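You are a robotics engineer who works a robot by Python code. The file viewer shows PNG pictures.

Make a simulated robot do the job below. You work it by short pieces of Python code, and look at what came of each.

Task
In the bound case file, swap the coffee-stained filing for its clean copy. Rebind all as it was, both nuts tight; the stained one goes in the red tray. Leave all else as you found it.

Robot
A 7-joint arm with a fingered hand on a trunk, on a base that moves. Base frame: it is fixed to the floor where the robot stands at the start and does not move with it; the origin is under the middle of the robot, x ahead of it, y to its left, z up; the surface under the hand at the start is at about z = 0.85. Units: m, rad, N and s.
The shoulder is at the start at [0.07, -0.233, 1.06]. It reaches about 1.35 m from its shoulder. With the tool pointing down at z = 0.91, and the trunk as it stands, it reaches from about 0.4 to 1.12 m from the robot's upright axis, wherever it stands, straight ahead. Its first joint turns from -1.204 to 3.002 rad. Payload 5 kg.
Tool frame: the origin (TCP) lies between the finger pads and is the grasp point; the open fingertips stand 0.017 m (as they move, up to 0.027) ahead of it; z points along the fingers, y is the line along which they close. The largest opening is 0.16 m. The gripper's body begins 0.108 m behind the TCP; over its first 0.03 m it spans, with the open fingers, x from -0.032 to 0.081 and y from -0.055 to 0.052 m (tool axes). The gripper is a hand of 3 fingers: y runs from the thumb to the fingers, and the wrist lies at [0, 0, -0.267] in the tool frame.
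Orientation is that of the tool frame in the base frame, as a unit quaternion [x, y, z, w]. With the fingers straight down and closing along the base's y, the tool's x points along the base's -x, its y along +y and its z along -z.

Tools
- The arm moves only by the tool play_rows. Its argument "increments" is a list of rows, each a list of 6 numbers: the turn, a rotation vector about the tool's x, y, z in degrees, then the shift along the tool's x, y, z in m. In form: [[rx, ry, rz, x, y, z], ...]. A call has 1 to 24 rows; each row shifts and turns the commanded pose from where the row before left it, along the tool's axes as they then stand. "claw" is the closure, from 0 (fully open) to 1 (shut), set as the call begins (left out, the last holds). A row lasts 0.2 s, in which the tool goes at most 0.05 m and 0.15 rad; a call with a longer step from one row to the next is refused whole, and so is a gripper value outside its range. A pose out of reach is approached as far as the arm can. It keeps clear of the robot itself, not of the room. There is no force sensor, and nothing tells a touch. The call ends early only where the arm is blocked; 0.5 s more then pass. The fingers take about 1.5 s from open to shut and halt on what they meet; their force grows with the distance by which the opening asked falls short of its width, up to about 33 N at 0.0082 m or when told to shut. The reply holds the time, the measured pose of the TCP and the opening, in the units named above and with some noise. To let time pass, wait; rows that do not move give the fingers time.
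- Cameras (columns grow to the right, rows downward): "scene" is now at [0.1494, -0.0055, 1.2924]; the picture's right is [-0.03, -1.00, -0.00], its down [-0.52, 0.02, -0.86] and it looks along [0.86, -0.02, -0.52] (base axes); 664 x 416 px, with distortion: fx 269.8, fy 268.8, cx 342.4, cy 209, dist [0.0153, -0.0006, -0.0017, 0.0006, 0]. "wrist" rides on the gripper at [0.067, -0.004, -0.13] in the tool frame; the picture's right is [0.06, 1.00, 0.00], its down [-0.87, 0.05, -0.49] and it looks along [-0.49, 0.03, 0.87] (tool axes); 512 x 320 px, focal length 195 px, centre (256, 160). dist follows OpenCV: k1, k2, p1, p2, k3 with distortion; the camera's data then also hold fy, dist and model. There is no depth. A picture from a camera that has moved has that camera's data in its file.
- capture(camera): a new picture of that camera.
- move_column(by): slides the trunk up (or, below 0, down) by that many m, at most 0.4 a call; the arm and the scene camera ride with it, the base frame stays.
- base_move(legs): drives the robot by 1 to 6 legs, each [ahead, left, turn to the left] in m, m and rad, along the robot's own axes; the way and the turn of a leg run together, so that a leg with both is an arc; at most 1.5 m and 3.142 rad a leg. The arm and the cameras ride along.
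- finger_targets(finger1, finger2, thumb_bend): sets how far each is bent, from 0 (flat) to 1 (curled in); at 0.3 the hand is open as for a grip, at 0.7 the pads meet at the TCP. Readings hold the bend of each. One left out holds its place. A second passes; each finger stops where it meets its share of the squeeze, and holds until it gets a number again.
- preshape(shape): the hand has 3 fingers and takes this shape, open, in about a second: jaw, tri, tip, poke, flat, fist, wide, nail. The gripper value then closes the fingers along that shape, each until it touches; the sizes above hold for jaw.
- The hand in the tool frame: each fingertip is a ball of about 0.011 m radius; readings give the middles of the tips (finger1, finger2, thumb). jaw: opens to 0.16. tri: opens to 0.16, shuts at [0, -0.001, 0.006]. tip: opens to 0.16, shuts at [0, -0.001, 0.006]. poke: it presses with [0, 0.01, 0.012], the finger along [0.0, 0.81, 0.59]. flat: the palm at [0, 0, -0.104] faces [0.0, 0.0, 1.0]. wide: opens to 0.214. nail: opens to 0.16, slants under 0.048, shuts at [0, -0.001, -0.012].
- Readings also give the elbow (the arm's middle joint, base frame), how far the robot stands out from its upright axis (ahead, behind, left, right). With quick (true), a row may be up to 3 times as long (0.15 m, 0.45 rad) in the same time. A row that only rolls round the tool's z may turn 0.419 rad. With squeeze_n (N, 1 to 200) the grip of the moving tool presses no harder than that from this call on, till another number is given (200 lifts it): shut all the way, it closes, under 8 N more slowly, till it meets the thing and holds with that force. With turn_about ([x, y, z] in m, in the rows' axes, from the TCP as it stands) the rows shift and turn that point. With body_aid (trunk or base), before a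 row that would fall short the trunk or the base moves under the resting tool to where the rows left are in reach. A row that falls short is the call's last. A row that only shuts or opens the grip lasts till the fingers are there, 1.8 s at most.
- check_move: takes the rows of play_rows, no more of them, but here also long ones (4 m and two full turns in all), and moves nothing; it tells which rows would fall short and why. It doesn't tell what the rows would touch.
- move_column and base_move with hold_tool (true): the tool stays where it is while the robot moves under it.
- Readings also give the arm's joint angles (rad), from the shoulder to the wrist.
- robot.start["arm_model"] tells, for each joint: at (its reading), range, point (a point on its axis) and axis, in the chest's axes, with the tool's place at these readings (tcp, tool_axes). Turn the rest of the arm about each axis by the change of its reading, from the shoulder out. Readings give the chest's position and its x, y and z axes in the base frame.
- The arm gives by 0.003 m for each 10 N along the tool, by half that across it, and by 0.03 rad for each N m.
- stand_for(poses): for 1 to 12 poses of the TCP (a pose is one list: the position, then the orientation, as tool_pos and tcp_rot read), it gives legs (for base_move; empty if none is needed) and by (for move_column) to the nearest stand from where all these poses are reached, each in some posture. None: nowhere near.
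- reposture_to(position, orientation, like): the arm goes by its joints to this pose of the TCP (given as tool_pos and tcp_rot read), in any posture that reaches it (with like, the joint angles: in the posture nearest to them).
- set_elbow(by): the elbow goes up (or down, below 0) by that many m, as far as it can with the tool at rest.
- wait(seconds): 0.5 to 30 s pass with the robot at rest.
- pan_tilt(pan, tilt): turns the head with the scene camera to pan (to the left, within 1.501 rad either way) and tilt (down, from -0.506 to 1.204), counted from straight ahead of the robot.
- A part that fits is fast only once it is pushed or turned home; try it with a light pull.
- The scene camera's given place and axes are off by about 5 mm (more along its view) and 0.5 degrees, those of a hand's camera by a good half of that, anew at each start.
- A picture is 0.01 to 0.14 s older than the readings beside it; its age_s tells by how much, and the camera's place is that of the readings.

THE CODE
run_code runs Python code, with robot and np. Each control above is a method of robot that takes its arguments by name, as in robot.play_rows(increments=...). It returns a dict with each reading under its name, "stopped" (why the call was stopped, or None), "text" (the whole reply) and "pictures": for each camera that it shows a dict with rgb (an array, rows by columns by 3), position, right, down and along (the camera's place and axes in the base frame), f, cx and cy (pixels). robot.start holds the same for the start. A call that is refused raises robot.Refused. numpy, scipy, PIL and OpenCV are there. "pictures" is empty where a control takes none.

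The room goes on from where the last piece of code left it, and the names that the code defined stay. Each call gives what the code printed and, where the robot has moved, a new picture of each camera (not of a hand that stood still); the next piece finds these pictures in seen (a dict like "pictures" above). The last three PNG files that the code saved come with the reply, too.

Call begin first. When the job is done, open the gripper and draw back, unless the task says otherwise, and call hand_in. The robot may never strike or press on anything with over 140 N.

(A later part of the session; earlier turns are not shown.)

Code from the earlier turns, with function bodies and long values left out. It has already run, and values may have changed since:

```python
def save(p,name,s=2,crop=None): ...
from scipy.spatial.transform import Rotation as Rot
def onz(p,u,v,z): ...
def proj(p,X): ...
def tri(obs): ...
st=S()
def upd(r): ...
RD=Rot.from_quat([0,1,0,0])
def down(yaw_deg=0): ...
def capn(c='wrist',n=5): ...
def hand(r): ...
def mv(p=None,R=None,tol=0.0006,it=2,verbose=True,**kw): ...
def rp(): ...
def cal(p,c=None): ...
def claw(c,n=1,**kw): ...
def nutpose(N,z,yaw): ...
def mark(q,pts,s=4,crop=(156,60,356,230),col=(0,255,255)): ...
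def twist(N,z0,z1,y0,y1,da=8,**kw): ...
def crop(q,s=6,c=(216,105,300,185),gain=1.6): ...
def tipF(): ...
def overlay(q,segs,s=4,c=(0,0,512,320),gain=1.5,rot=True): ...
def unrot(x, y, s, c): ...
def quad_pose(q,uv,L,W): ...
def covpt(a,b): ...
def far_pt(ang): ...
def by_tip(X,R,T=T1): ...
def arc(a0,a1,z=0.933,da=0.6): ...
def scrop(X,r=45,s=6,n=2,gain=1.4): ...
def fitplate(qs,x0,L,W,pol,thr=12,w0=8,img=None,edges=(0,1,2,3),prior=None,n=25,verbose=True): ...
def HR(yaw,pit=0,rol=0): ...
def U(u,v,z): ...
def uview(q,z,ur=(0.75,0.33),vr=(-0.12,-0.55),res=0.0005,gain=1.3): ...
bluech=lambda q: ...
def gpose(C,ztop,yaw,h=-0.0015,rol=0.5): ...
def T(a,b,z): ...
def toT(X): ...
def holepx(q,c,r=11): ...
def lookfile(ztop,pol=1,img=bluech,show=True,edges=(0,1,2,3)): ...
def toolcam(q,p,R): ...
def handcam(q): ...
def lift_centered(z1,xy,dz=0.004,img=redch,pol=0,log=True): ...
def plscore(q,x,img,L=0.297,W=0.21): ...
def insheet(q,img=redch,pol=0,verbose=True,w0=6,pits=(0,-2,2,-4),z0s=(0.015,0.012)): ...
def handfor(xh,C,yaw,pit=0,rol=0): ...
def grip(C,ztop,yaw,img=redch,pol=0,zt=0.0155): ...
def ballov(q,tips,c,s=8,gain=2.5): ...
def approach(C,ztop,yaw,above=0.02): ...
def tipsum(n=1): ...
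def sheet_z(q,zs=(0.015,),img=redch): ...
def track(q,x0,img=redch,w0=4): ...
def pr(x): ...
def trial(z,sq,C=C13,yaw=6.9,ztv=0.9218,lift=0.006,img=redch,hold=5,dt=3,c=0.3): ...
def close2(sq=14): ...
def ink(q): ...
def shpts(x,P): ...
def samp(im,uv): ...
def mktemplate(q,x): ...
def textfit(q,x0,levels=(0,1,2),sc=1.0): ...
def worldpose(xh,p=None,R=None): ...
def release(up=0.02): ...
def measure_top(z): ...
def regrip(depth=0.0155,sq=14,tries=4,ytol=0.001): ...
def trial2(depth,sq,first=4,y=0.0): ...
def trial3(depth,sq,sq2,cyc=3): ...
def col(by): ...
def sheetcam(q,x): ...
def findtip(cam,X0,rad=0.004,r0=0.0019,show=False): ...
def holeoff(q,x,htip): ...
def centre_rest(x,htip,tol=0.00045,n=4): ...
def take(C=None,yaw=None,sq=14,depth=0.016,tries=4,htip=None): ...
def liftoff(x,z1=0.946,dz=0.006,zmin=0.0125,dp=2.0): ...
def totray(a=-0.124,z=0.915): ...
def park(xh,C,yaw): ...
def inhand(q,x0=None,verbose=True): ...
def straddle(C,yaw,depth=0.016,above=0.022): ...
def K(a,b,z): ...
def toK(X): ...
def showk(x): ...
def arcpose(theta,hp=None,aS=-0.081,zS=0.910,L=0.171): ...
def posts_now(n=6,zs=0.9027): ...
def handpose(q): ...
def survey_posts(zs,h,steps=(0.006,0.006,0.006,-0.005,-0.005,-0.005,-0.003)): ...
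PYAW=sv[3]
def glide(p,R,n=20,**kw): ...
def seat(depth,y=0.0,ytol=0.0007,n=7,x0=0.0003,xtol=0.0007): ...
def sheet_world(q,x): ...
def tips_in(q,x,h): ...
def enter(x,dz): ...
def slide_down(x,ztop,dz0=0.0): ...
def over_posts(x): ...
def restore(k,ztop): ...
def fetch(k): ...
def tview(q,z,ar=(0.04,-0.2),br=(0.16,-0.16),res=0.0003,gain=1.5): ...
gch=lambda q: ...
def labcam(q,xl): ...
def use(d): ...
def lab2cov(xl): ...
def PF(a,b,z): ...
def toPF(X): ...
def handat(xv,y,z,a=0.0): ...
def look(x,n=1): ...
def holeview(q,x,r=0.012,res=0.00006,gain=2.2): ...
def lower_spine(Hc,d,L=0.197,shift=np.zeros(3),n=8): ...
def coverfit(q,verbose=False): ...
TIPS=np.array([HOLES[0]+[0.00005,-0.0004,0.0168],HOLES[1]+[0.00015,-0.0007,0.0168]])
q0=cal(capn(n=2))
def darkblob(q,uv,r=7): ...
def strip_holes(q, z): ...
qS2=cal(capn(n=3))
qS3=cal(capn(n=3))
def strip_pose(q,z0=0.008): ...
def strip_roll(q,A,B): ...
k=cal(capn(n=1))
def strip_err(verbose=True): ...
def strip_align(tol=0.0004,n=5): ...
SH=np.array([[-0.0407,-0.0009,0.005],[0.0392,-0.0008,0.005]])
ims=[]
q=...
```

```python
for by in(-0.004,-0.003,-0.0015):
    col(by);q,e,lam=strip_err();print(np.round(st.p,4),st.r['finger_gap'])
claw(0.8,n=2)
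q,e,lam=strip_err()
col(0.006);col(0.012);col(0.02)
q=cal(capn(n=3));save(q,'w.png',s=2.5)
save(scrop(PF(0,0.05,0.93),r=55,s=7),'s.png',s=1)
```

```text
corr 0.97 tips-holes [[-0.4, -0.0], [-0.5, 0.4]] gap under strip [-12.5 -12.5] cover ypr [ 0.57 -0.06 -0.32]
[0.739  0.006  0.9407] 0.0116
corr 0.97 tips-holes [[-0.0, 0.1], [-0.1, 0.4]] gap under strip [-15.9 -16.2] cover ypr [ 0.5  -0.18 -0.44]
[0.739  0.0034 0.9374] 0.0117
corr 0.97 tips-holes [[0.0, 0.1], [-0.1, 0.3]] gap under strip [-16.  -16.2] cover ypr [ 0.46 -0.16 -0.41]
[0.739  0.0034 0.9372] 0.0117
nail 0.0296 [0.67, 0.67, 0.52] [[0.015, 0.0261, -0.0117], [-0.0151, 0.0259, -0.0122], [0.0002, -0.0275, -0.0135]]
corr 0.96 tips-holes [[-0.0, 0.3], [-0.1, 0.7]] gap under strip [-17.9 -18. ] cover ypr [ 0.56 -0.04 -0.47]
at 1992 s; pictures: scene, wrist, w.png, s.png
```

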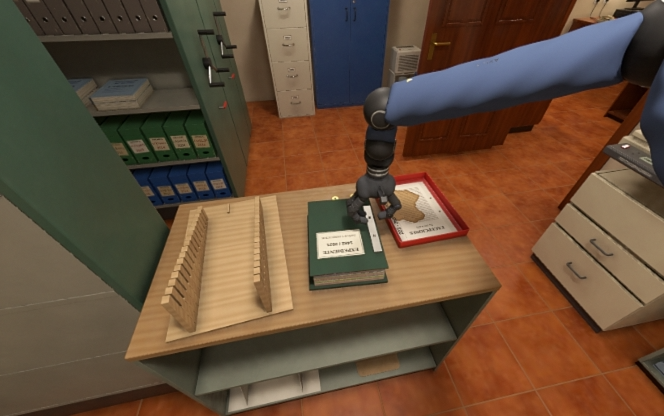

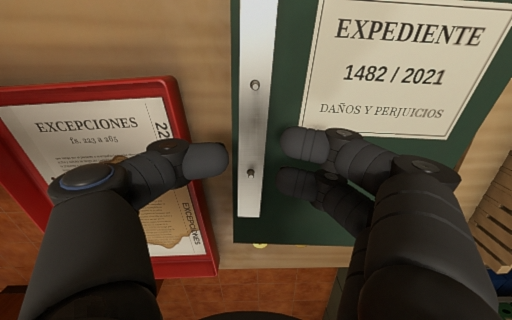

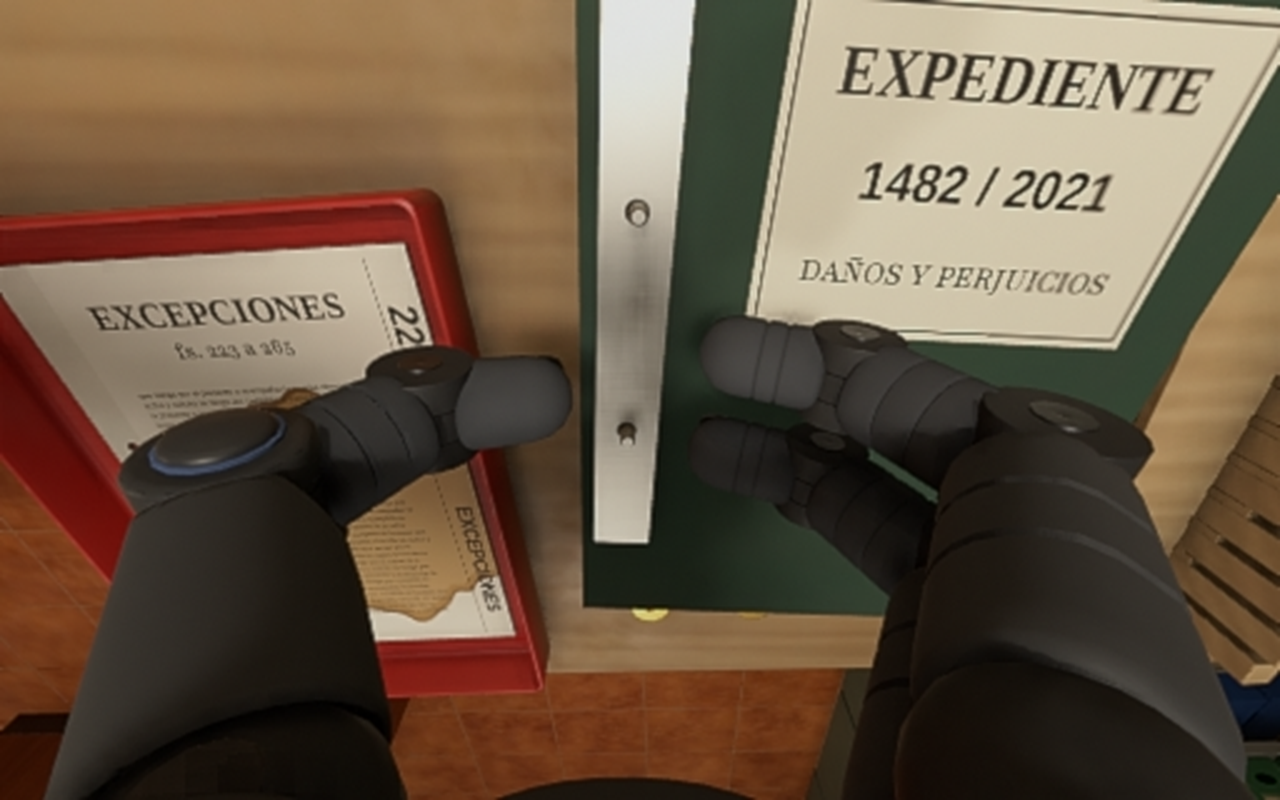

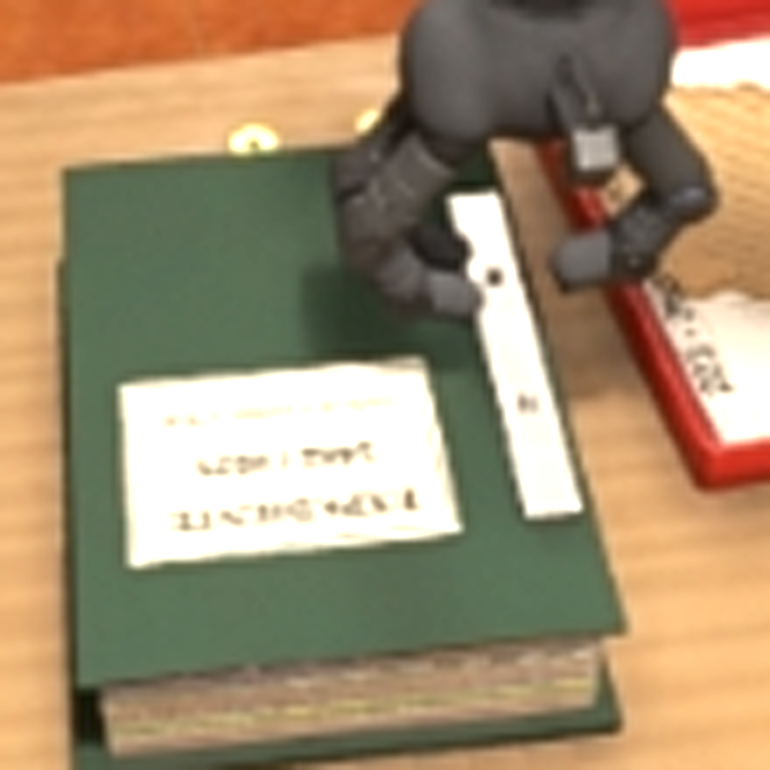

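```python
mv(st.dp+[0,0,0.04],it=0,step=0.02,verbose=False)
upd(robot.preshape(shape='jaw'));claw(0.68,n=2,squeeze_n=18)
mv([0.960,0.110,1.02],down(7),it=0,step=0.03,verbose=False)
qa=cal(capn(n=2))
mv([0.960,0.129,0.93],down(7),it=1,step=0.02)
q=cal(capn(n=3));save(qa,'a.png',s=2);save(q,'w.png',s=2.5)
```

```text
jaw 0.0521 [0.58, 0.57, 0.57] [[0.0144, 0.0361, 0.0064], [-0.0145, 0.0365, 0.0059], [0.0001, -0.0381, 0.0041]]
t 2001.3 p [0.96   0.1295 0.9302] err [0.  0.5 0.2] rerr [ 0.26 -0.44  0.11] off [1.6 0.4 0.4] gap 0.0524 q [1.689, 0.04, -2.121, 0.995, -1.154, 0.38, 0.883]
at 2001 s; pictures: scene, wrist, a.png, w.png
```

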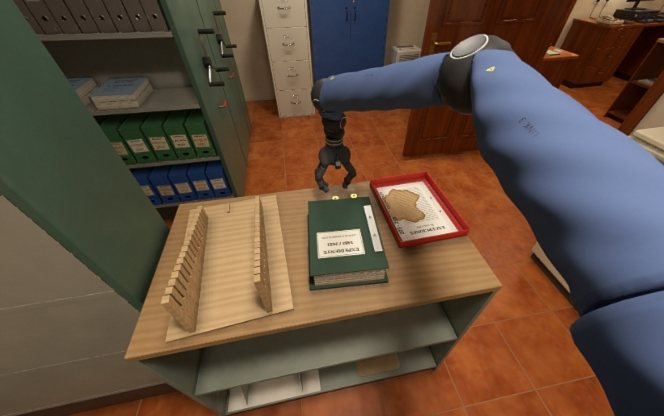

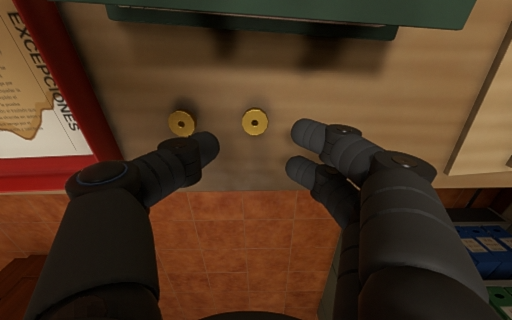

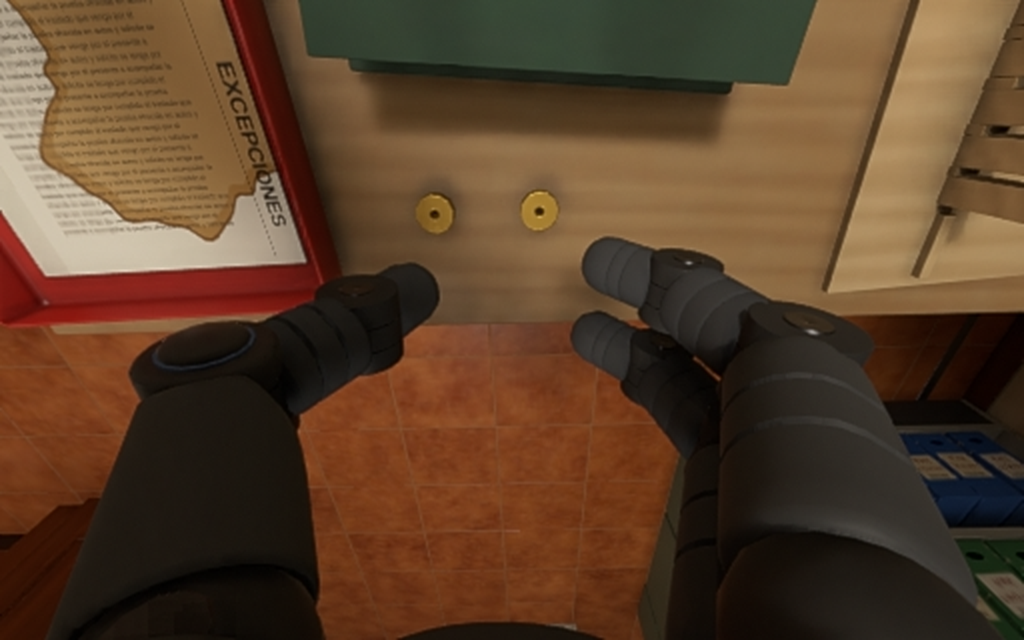

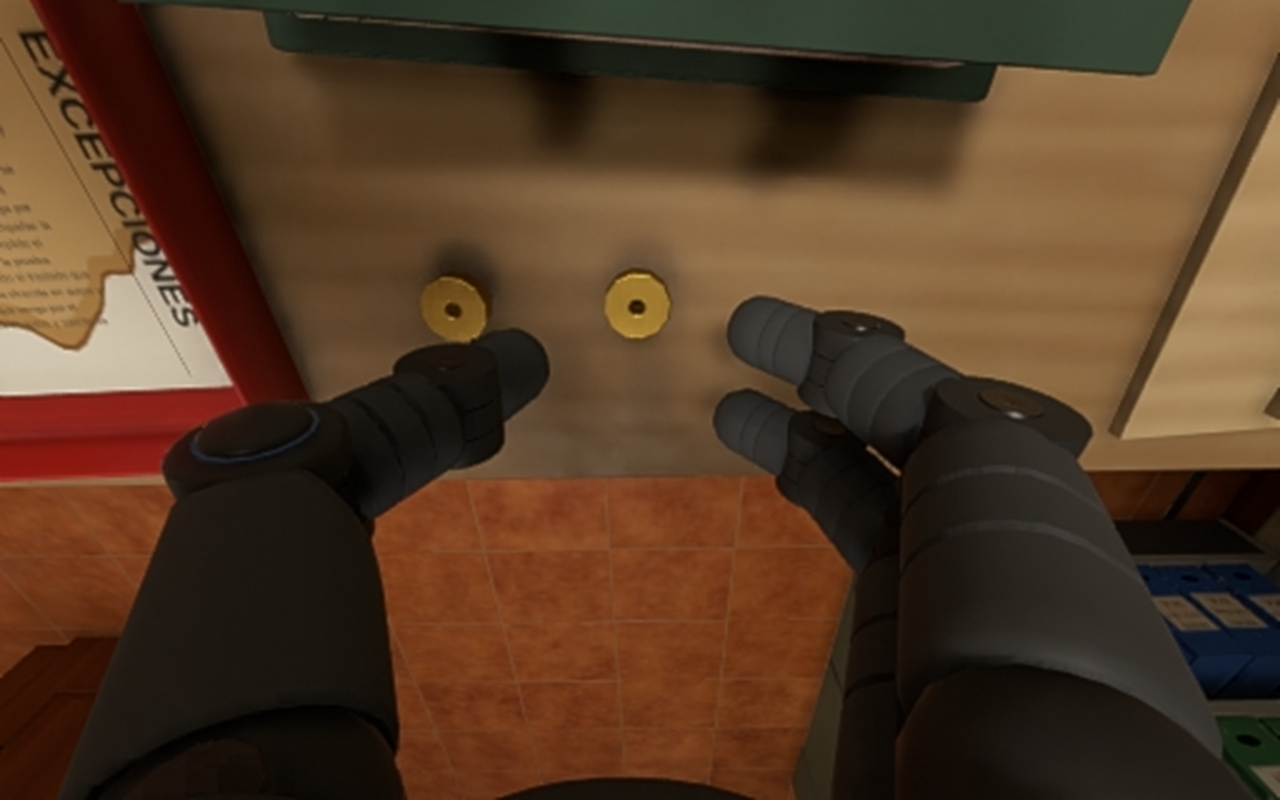

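```python
def nuthole(q,X,r=6):
    uv=proj(q,X)[0];uv=darkblob(q,uv,r+2);return darkblob(q,uv,r)
obs=[(qa,*darkblob(qa,[539/2,211/2],4)),(q,*darkblob(q,[637/2.5,307/2.5],5))]
X,res=tri(obs);print(X,res,[onz(*o,0.868) for o in obs])
obs1=[(qa,*darkblob(qa,[434/2,214/2],4)),(q,*darkblob(q,[453/2.5,311/2.5],5))]
print(tri(obs1),[onz(*o,0.868) for o in obs1])
X=onz(*obs[1],0.868)
mv(*nutpose(X,0.895,7),it=1,step=0.01)
q=cal(capn(n=3));obs.append((q,*nuthole(q,X)));print(tri(obs),onz(*obs[-1],0.868))
save(crop(q,s=7,c=(186,85,326,205),gain=1.6),'w.png',s=1)
```

```text
[0.9583 0.1291 0.876 ] [0.0001, 0.0001] [array([0.9601, 0.13  , 0.868 ]), array([0.9609, 0.1294, 0.868 ])]
(array([0.9749, 0.0567, 0.8704]), [0.0002, 0.0002]) [array([0.9754, 0.0562, 0.868 ]), array([0.976, 0.056, 0.868])]
t 2003.1 p [0.9598 0.127  0.8966] err [-1.4 -0.5  1.6] rerr [-0.11 -0.01  0.11] off [-0.1 -0.2  0.3] gap 0.0524 q [1.646, 0.026, -2.133, 0.955, -1.141, 0.372, 0.866]
(array([0.9598, 0.1294, 0.8696]), [0.0004, 0.0005, 0.0005]) [0.96   0.1293 0.868 ]
at 2003 s; pictures: scene, wrist, w.png
```

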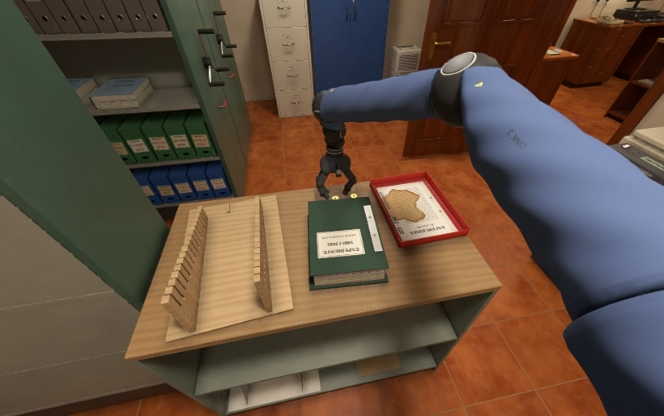

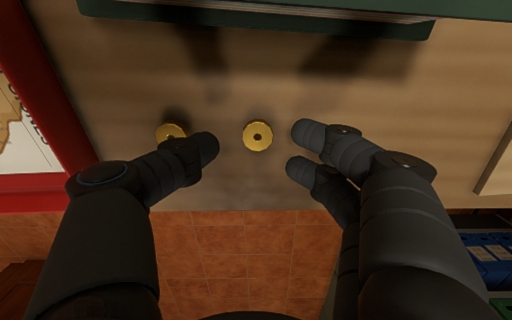

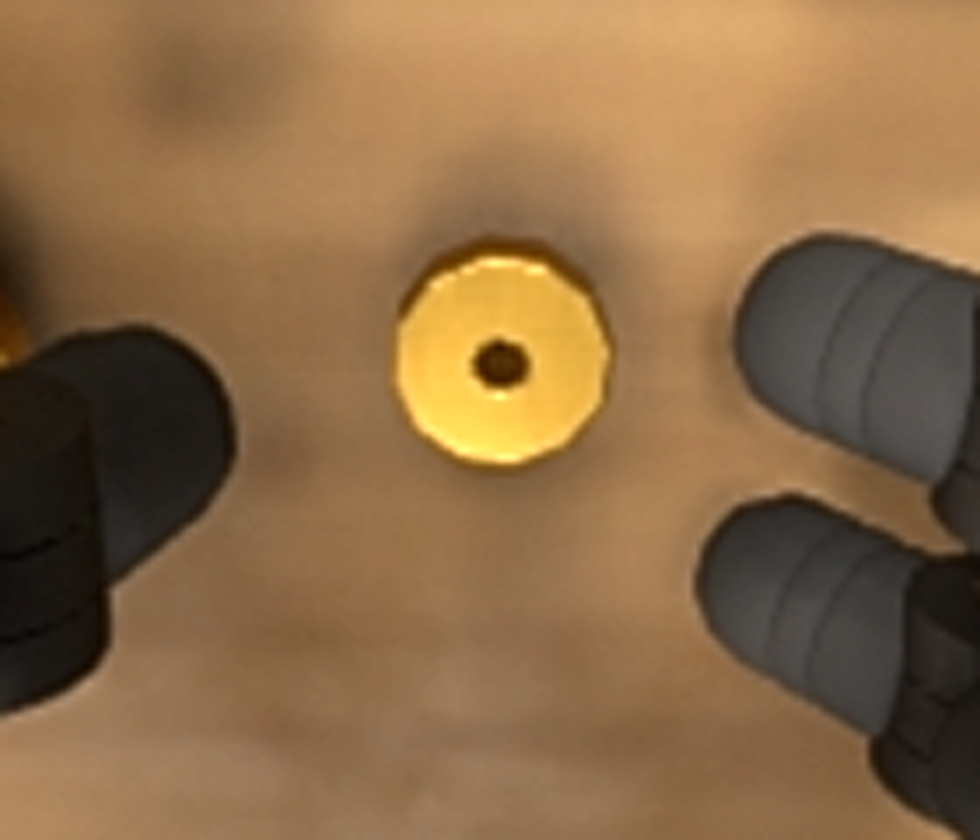

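```python
XN=np.array([0.9601,0.1293,0.868])
mv(*nutpose(XN,0.880,7),it=2,step=0.008)
def nut_in_hand(q,z):
    h=handcam(q);uv=nuthole(h,[0,0.002,z]);return uv,onz(h,*uv,z)
for by in(0,-0.004,-0.002,-0.0015):
    if by: col(by)
    q=cal(capn(n=2));p,Rm,_=handpose(q);uv,Xh=nut_in_hand(q,0.868-p[2]);print(np.round(p,4),np.round(st.dp,4),np.round(uv,2),np.round(Xh*1e3,1))
save(crop(q,s=7,c=(186,85,326,205),gain=1.6),'w.png',s=1);hand(st.r)
```

```text
t 2004.7 p [0.9596 0.1265 0.8797] err [-0.7 -0.8 -0.3] rerr [-0.1  -0.24  0.22] off [ 1.1 -0.  -0.6] gap 0.0524 q [1.628, 0.026, -2.133, 0.949, -1.127, 0.354, 0.866]
[0.9603 0.1263 0.8794] [0.9603 0.1273 0.88  ] [257.28 144.77] [  1.1   3.7 -11.4]
[0.9605 0.1264 0.8757] [0.9603 0.1273 0.876 ] [256.77 146.56] [ 0.9  3.3 -7.7]
[0.9604 0.1262 0.8734] [0.9603 0.1273 0.874 ] [257.55 148.02] [ 1.   3.9 -5.4]
[0.9606 0.1263 0.8726] [0.9603 0.1273 0.8725] [257.37 147.96] [ 0.6  3.7 -4.6]
jaw 0.0524 [0.57, 0.57, 0.57] [[0.0144, 0.0361, 0.0064], [-0.0145, 0.0365, 0.0059], [0.0001, -0.0376, 0.0041]]
at 2007 s; pictures: scene, wrist, w.png
```

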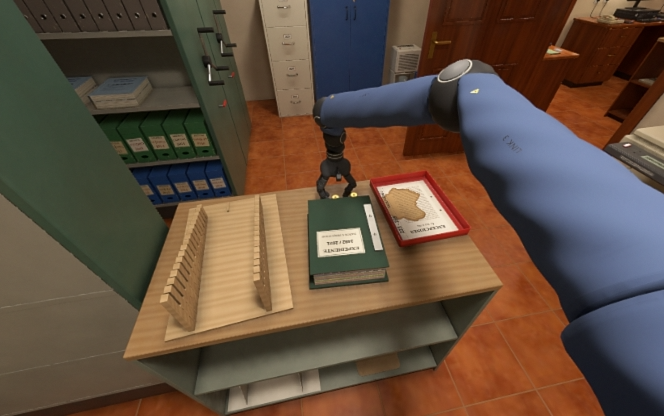

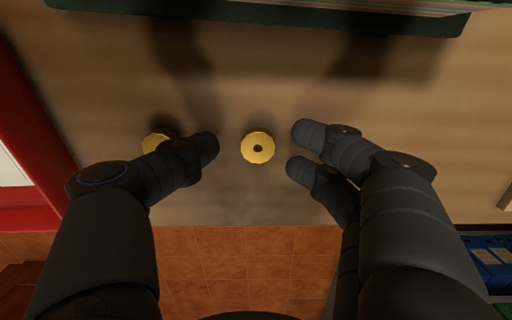

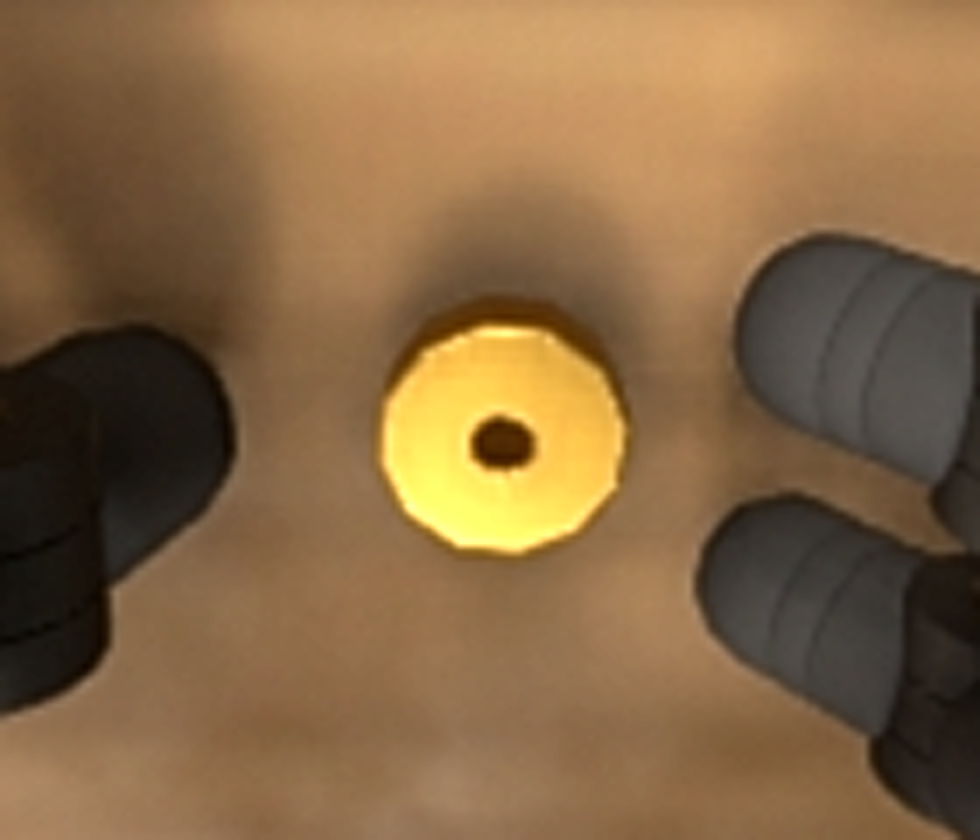

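```python
Rh=st.dR*RD.inv();mv(st.dp+Rh.apply([0.0007,0.0012,-0.0010]),it=0,step=0.004)
qN0=cal(capn(n=3));p,Rm,_=handpose(qN0);print(np.round(p,4),nut_in_hand(qN0,0.868-p[2]))
claw(1.0,n=2,squeeze_n=6);qN1=cal(capn(n=3))
claw(1.0,n=2,squeeze_n=15);qN2=cal(capn(n=3));pN2=handpose(qN2)[0];print(np.round(pN2,4),nut_in_hand(qN2,0.868-pN2[2]))
col(0.003);col(0.004);qN3=cal(capn(n=3));hand(st.r);print(np.round(handpose(qN3)[0],4),nut_in_hand(qN3,0.868-pN2[2]))
save(np.hstack([crop(k,s=6,c=(216,105,296,195),gain=1.5) for k in(qN0,qN1,qN2,qN3)]),'w.png',s=1)
```

```text
t 2007.4 p [0.9602 0.1299 0.8708] err [-0.7  1.3 -0.7] rerr [-0.21 -0.24  0.22] off [ 1.1 -0.  -0.6] gap 0.0524 q [1.625, 0.019, -2.142, 0.939, -1.121, 0.361, 0.867]
[0.9605 0.1285 0.8705] (array([255.3493, 148.5194]), array([ 0.0001,  0.0022, -0.0025]))
jaw 0.0189 [0.66, 0.66, 0.66] [[0.0145, 0.0193, 0.0056], [-0.0149, 0.0196, 0.006], [0.0, -0.0198, 0.0036]]
jaw 0.0168 [0.67, 0.66, 0.66] [[0.0142, 0.0177, 0.0061], [-0.0155, 0.0176, 0.0057], [0.0002, -0.0194, 0.005]]
[0.9613 0.1272 0.8711] (array([257.7605, 148.4426]), array([ 0.0002,  0.004 , -0.0031]))
jaw 0.0154 [0.67, 0.66, 0.66] [[0.0142, 0.0177, 0.0061], [-0.0155, 0.0176, 0.0057], [-0.0004, -0.0176, 0.0037]]
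[0.9612 0.1278 0.8773] (array([257.9206, 148.1963]), array([ 0.    ,  0.0041, -0.0031]))
at 2012 s; pictures: scene, wrist, w.png
```

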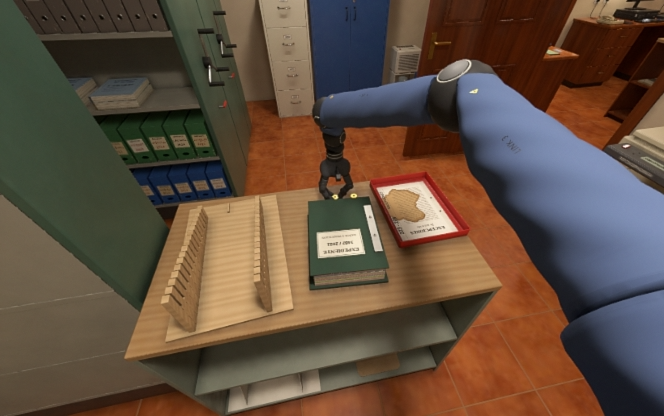

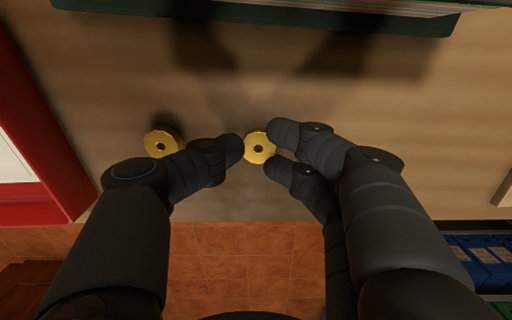

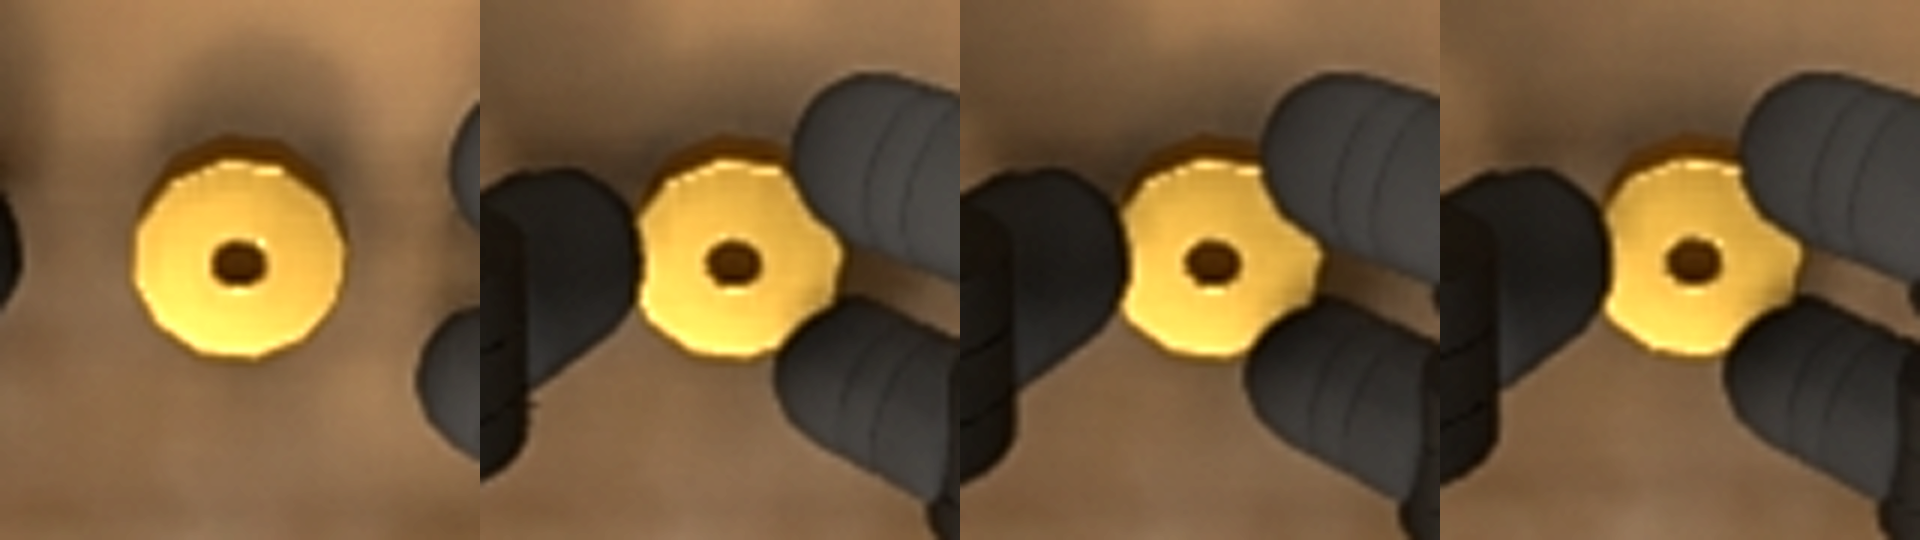

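```python
X1=np.array([0.9757,0.0562,0.868])
ob=[(k,*nuthole(k,X1,r)) for k,r in((q0,3),(qa,3),(qN3,5),(qN2,5),(qN1,5))]
print([np.round(o[1:],1) for o in ob],tri(ob))
ob2=[(k,*nuthole(k,XN,r)) for k,r in((q0,3),(qa,3),(qN0,6),(qS3,5),(qS2,5))]
print([np.round(o[1:],1) for o in ob2],tri(ob2))
save(np.hstack([crop(qS3,s=8,c=(10,125,90,205),gain=2.5),crop(qN3,s=8,c=(120,105,200,185),gain=2.5)]),'n.png',s=1)
```

```text
[array([105.6, 104.4]), array([216.8, 106.7]), array([160.5, 146. ]), array([157. , 149.6]), array([157. , 149.7])] (array([0.9759, 0.0563, 0.8676]), [0.0005, 0.0004, 0.0003, 0.0002, 0.0001])
[array([155.2, 105.6]), array([269.2, 105.3]), array([255.3, 148.5]), array([ 38.7, 166.5]), array([ 29.8, 170.9])] (array([0.9612, 0.1299, 0.8664]), [0.0005, 0.0008, 0.0004, 0.001, 0.0005])
at 2012 s; pictures: n.png
```

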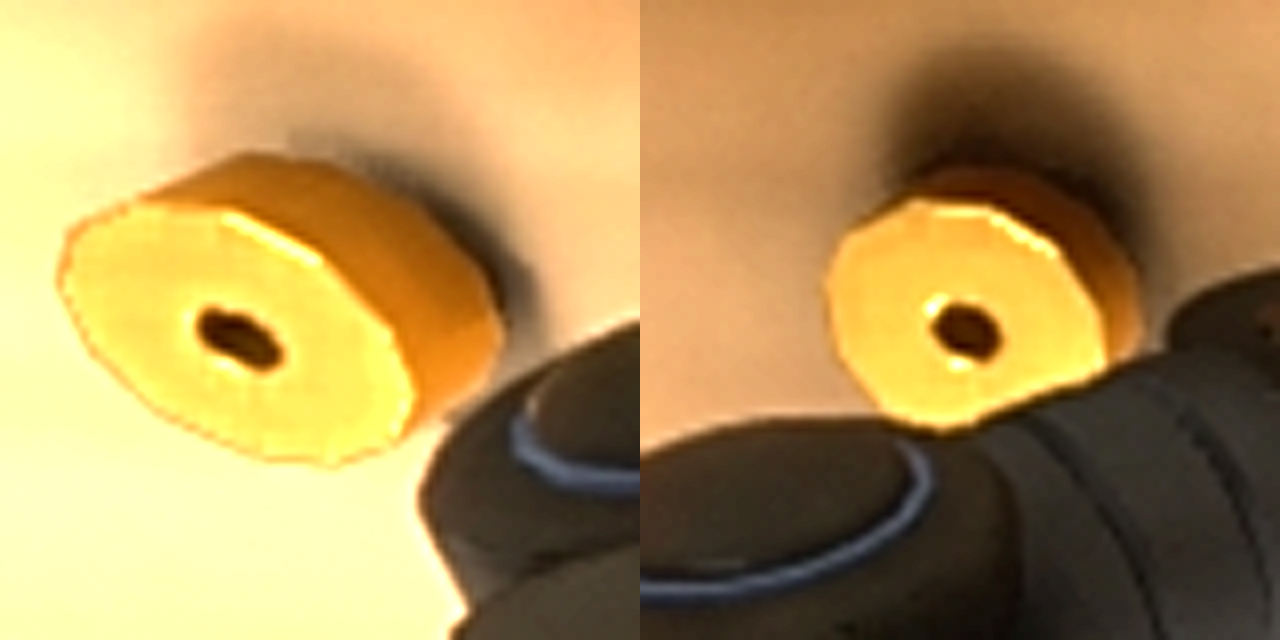

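```python
NH=np.array([0.0003,0.0041,-0.0176])
NF=PF(0.0396,0,0.9515);NN=PF(-0.0404,0,0.9515)
def overpost(N,z,yaw=7.0): Rh=Rot.from_euler('z',yaw,degrees=True);return np.array([N[0],N[1],z])-Rh.apply([NH[0],NH[1],0]),Rh*RD
glide([st.dp[0],st.dp[1],1.02],st.dR,n=16)
glide(*overpost(NF,1.02),n=20)
mv(*overpost(NF,1.012),it=1,step=0.005)
q=cal(capn(n=3));x,c=coverfit(q,True);T=shpts(x,TIPS);print(np.round(T*1e3,1))
print(nut_in_hand(q,-0.0036))
save(mark(handcam(q),T,s=6,crop=(176,0,336,190)),'w.png',s=1)
```

```text
t 2021.3 p [0.7797 0.005  1.0122] err [1.9 0.4 0.2] rerr [ 0.02 -0.34 -0.46] off [2.  0.7 0.5] gap 0.0153 q [1.848, 0.443, -2.014, 1.737, -1.213, 0.185, 1.157]
in hand [-42.2  96.3 -78.2] rpy [-0.22  0.42  0.63] corr 0.99
[[-80.7   3.3 -60.8]
 [ -0.9   3.9 -61.3]]
(array([257.9505, 148.1551]), array([ 0.0002,  0.0041, -0.0036]))
at 2021 s; pictures: scene, wrist, w.png
```

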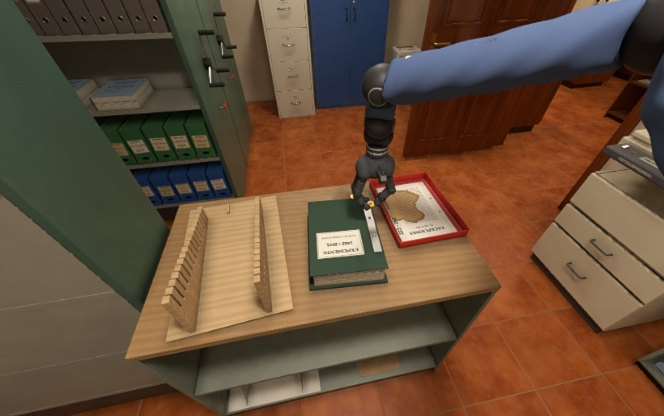

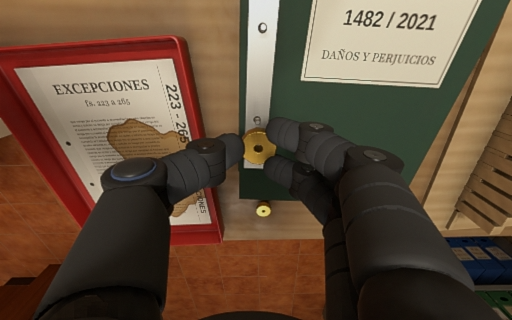

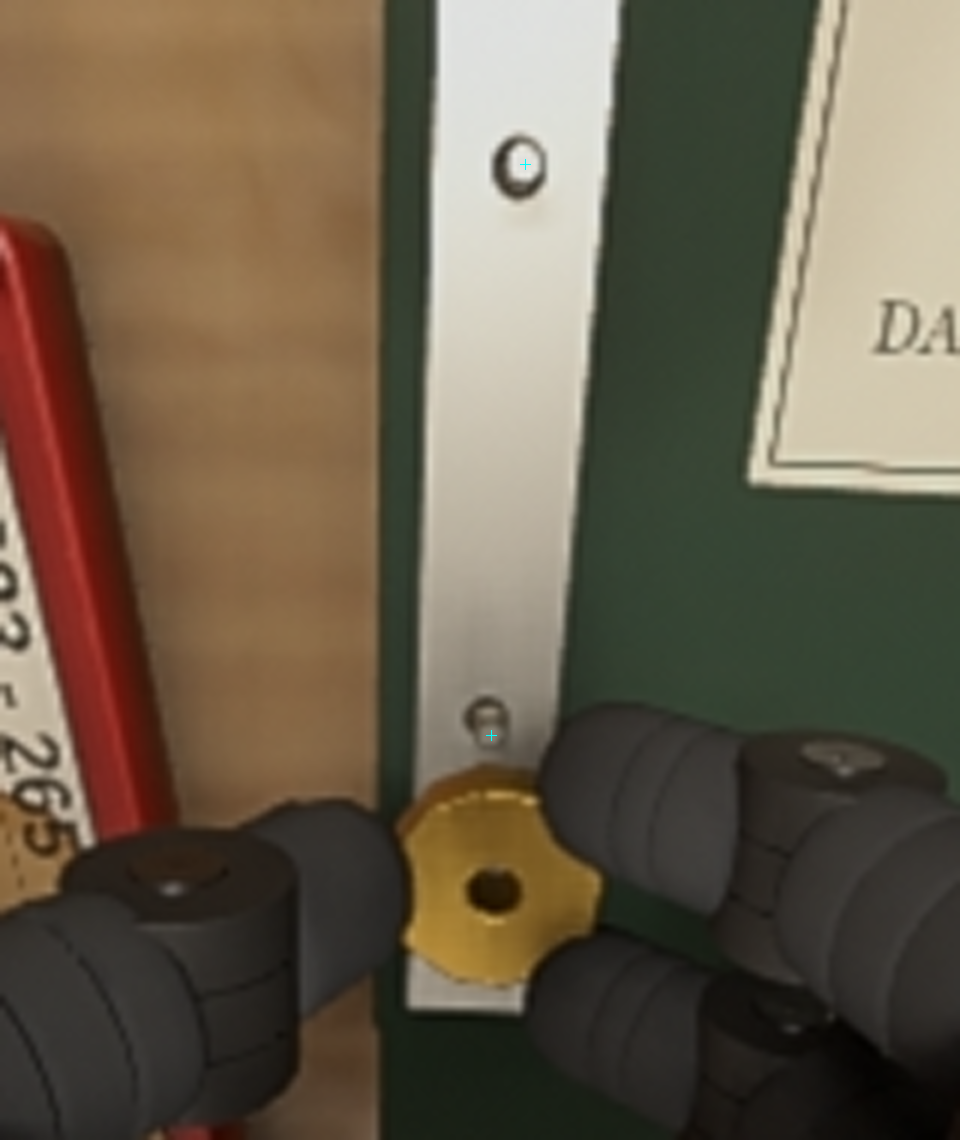

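```python
def nut_err(i,verbose=True):
    q=cal(capn(n=2));x,c=coverfit(q);T=shpts(x,TIPS)[i]
    uv,Xn=nut_in_hand(q,NTOP);e=T-np.r_[Xn[:2],NH[2]]
    if verbose: print('corr %.2f'%c,'tip-nut',np.round(e*1e3,1),'nut px',np.round(uv,1),'cover ypr',np.round(Rot.from_rotvec(x[3:]).as_euler('ZYX',degrees=True),2),'tcp',np.round(st.p,4),'lag',round((st.p[2]-st.dp[2])*1e3,1))
    return q,e,x
NTOP=-0.0038
def nut_align(i,tol=0.0004,n=6):
    for k in range(n):
        q,e,x=nut_err(i)
        if np.linalg.norm(e[:2])<tol: break
        if k<n-1:
            Rh=st.dR*RD.inv();mv(st.dp+Rh.apply([e[0]*0.7,e[1]*0.7,0]),it=0,step=0.004,verbose=False)
    return q,e,x
col(-0.02);nut_err(1);col(-0.015);nut_err(1);col(-0.004)
q,e,x=nut_align(1)
save(mark(handcam(q),shpts(x,TIPS),s=6,crop=(176,0,336,190)),'w.png',s=1)
```

```text
corr 0.99 tip-nut [ -0.7   0.  -23.7] nut px [258.  148.2] cover ypr [ 0.62  0.34 -0.24] tcp [0.7783 0.0043 0.9921] lag 0.1
corr 0.99 tip-nut [-0.9 -0.1 -8.5] nut px [258.  148.2] cover ypr [ 0.6   0.28 -0.3 ] tcp [0.7792 0.0046 0.9765] lag -0.5
corr 0.99 tip-nut [-1.3  0.1 -4.5] nut px [258.  148.2] cover ypr [ 0.61  0.29 -0.28] tcp [0.7794 0.0042 0.9748] lag 1.8
corr 0.99 tip-nut [ 0.2 -0.  -4.4] nut px [257.8 148.1] cover ypr [ 0.59  0.24 -0.28] tcp [0.7777 0.0046 0.9737] lag 0.7
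at 2025 s; pictures: scene, wrist, w.png
```

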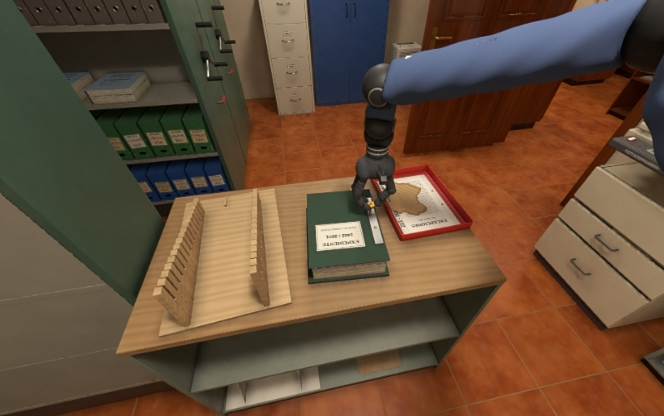

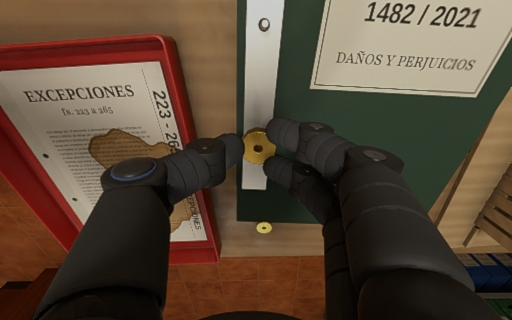

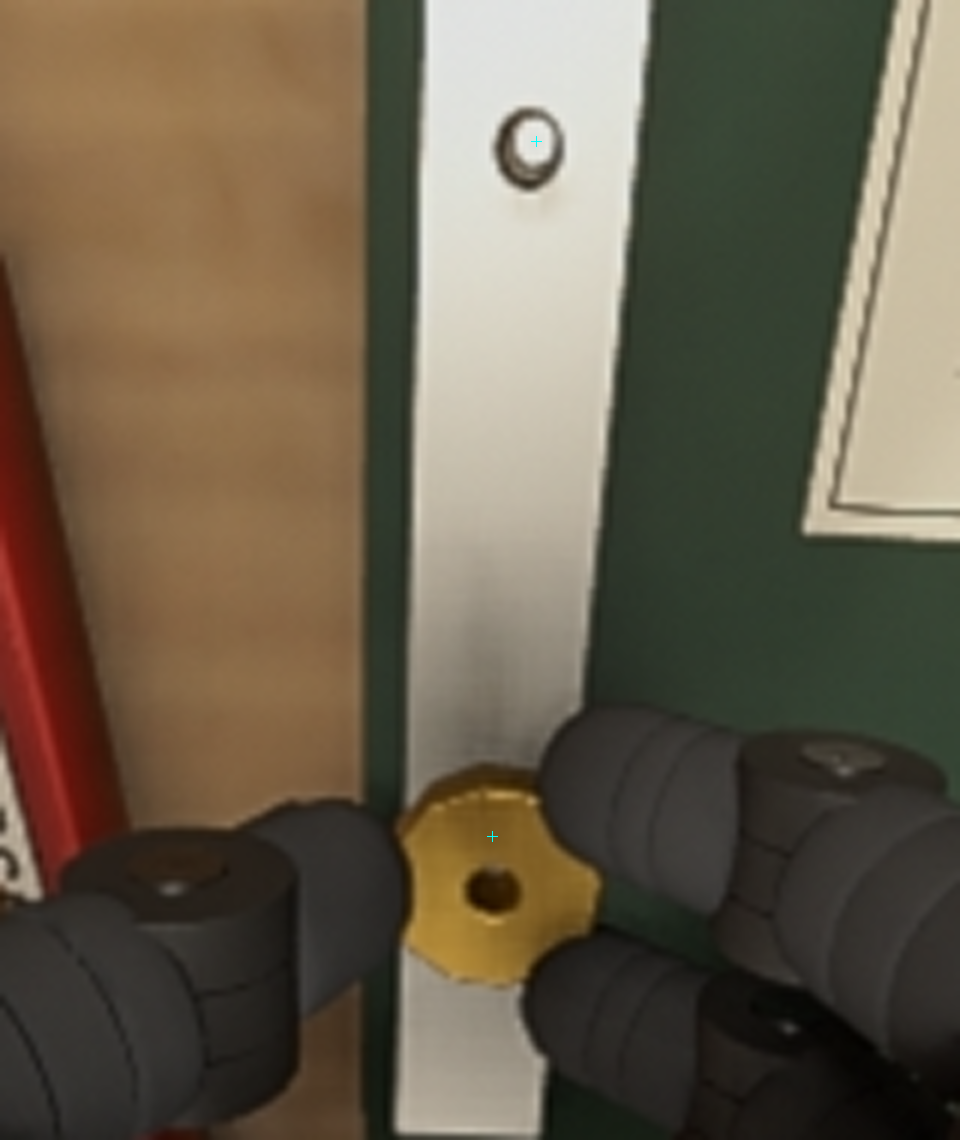

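```python
def nut_down(i,steps):
    q,e,x=nut_err(i,False);z0=e[2];tot=0;ims=[]
    for by in steps:
        col(by);tot-=by;q,e,x=nut_err(i);ims.append(crop(q,s=5,c=(222,110,294,186),gain=1.6))
        if tot-(e[2]-z0)>0.0013: print('stalled');break
    return q,e,x,ims
q,e,x,ims=nut_down(1,[-0.003,-0.0015,-0.0015,-0.0015,-0.001,-0.001,-0.001,-0.001])
save(np.hstack(ims[-5:]),'w.png',s=1);hand(st.r)
```

```text
corr 0.99 tip-nut [-0.1  0.1 -1.7] nut px [257.8 148.1] cover ypr [ 0.59  0.23 -0.25] tcp [0.7777 0.0041 0.9706] lag 0.6
corr 0.99 tip-nut [0.2 0.3 0.3] nut px [257.8 148. ] cover ypr [ 0.6   0.22 -0.27] tcp [0.7781 0.0042 0.9685] lag 0.0
corr 0.99 tip-nut [0.3 0.5 1.7] nut px [257.8 147.8] cover ypr [ 0.6   0.25 -0.3 ] tcp [0.7773 0.005  0.9671] lag 0.1
corr 0.99 tip-nut [0.5 0.2 3.2] nut px [258.  147.9] cover ypr [ 0.58  0.2  -0.27] tcp [0.7776 0.0057 0.9665] lag 1.0
corr 0.99 tip-nut [0.5 0.2 3.5] nut px [258. 148.] cover ypr [ 0.58  0.26 -0.24] tcp [0.7775 0.0057 0.9663] lag 1.8
corr 0.99 tip-nut [0.4 0.2 3.5] nut px [258. 148.] cover ypr [ 0.58  0.27 -0.27] tcp [0.7776 0.0057 0.9663] lag 2.8
stalled
jaw 0.0149 [0.67, 0.66, 0.66] [[0.0142, 0.0177, 0.0061], [-0.0155, 0.0176, 0.0057], [0.0001, -0.0176, 0.0044]]
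at 2029 s; pictures: scene, wrist, w.png
```

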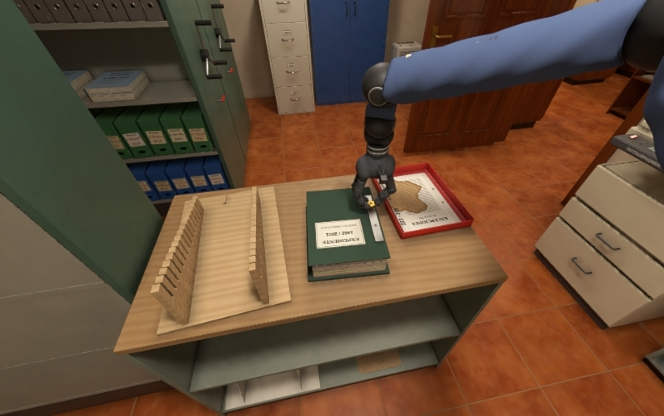

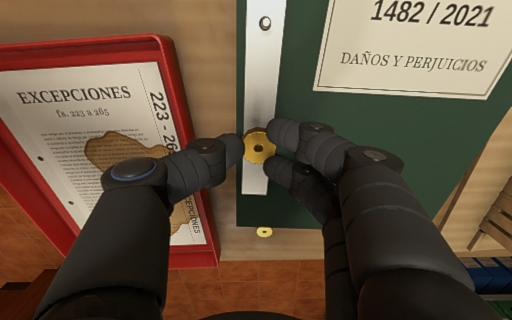

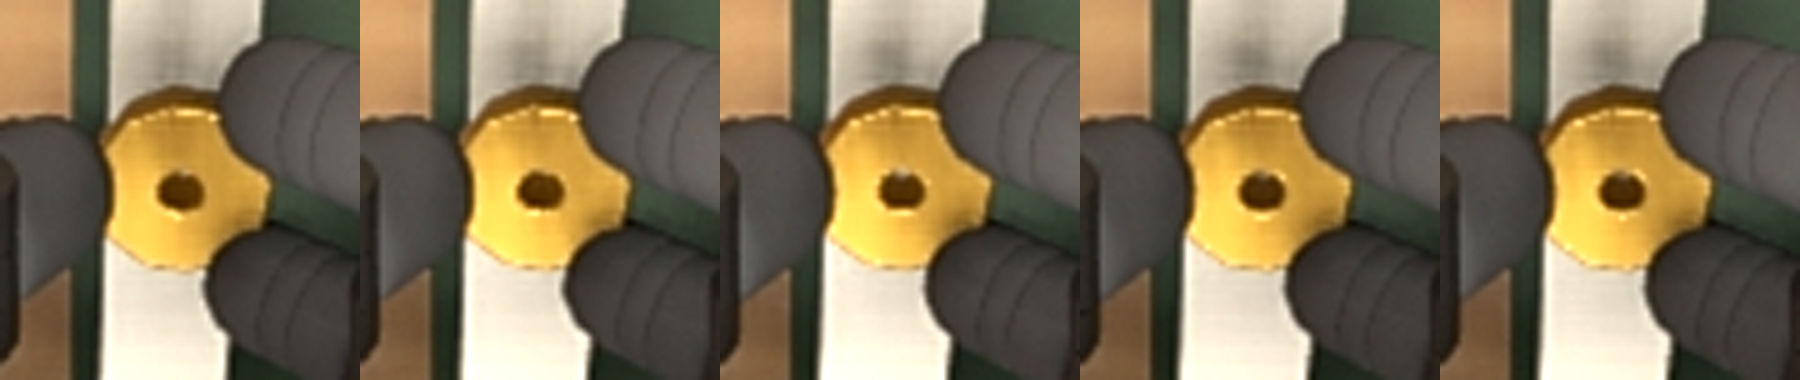

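```python
col(0.0008)
NC=np.array([-0.0003,0.0041,0])
Np=st.dp+st.dR.apply(NC);print(Np,NF,st.dp,st.p,st.off)
zc=st.dp[2]
twist(Np,zc,zc-0.0003,7,-70,da=6)
q=cal(capn(n=2));print(nut_in_hand(q,NTOP));hand(st.r)
save(crop(q,s=7,c=(186,85,326,205),gain=1.6),'w.png',s=1)
```

```text
[0.7767 0.0087 0.9643] [0.7776 0.0087 0.9515] [0.7769 0.0046 0.9643] [0.7775 0.0057 0.9663] [0.002  0.0007 0.0005]
t 2032.1 p [0.7739 0.0074 0.9664] err [ 1.1 -0.2  2.4] rerr [ 0.25 -0.04 -0.46] off [2.  0.7 0.5] gap 0.015 q [1.841, 0.447, -2.002, 1.745, -1.218, 0.178, 2.508]
(array([255.4347, 148.101 ]), array([ 0.0004,  0.0022, -0.0038]))
jaw 0.015 [0.67, 0.66, 0.66] [[0.0144, 0.0172, 0.0064], [-0.0155, 0.0176, 0.0057], [0.0001, -0.0176, 0.0044]]
at 2032 s; pictures: scene, wrist, w.png
```

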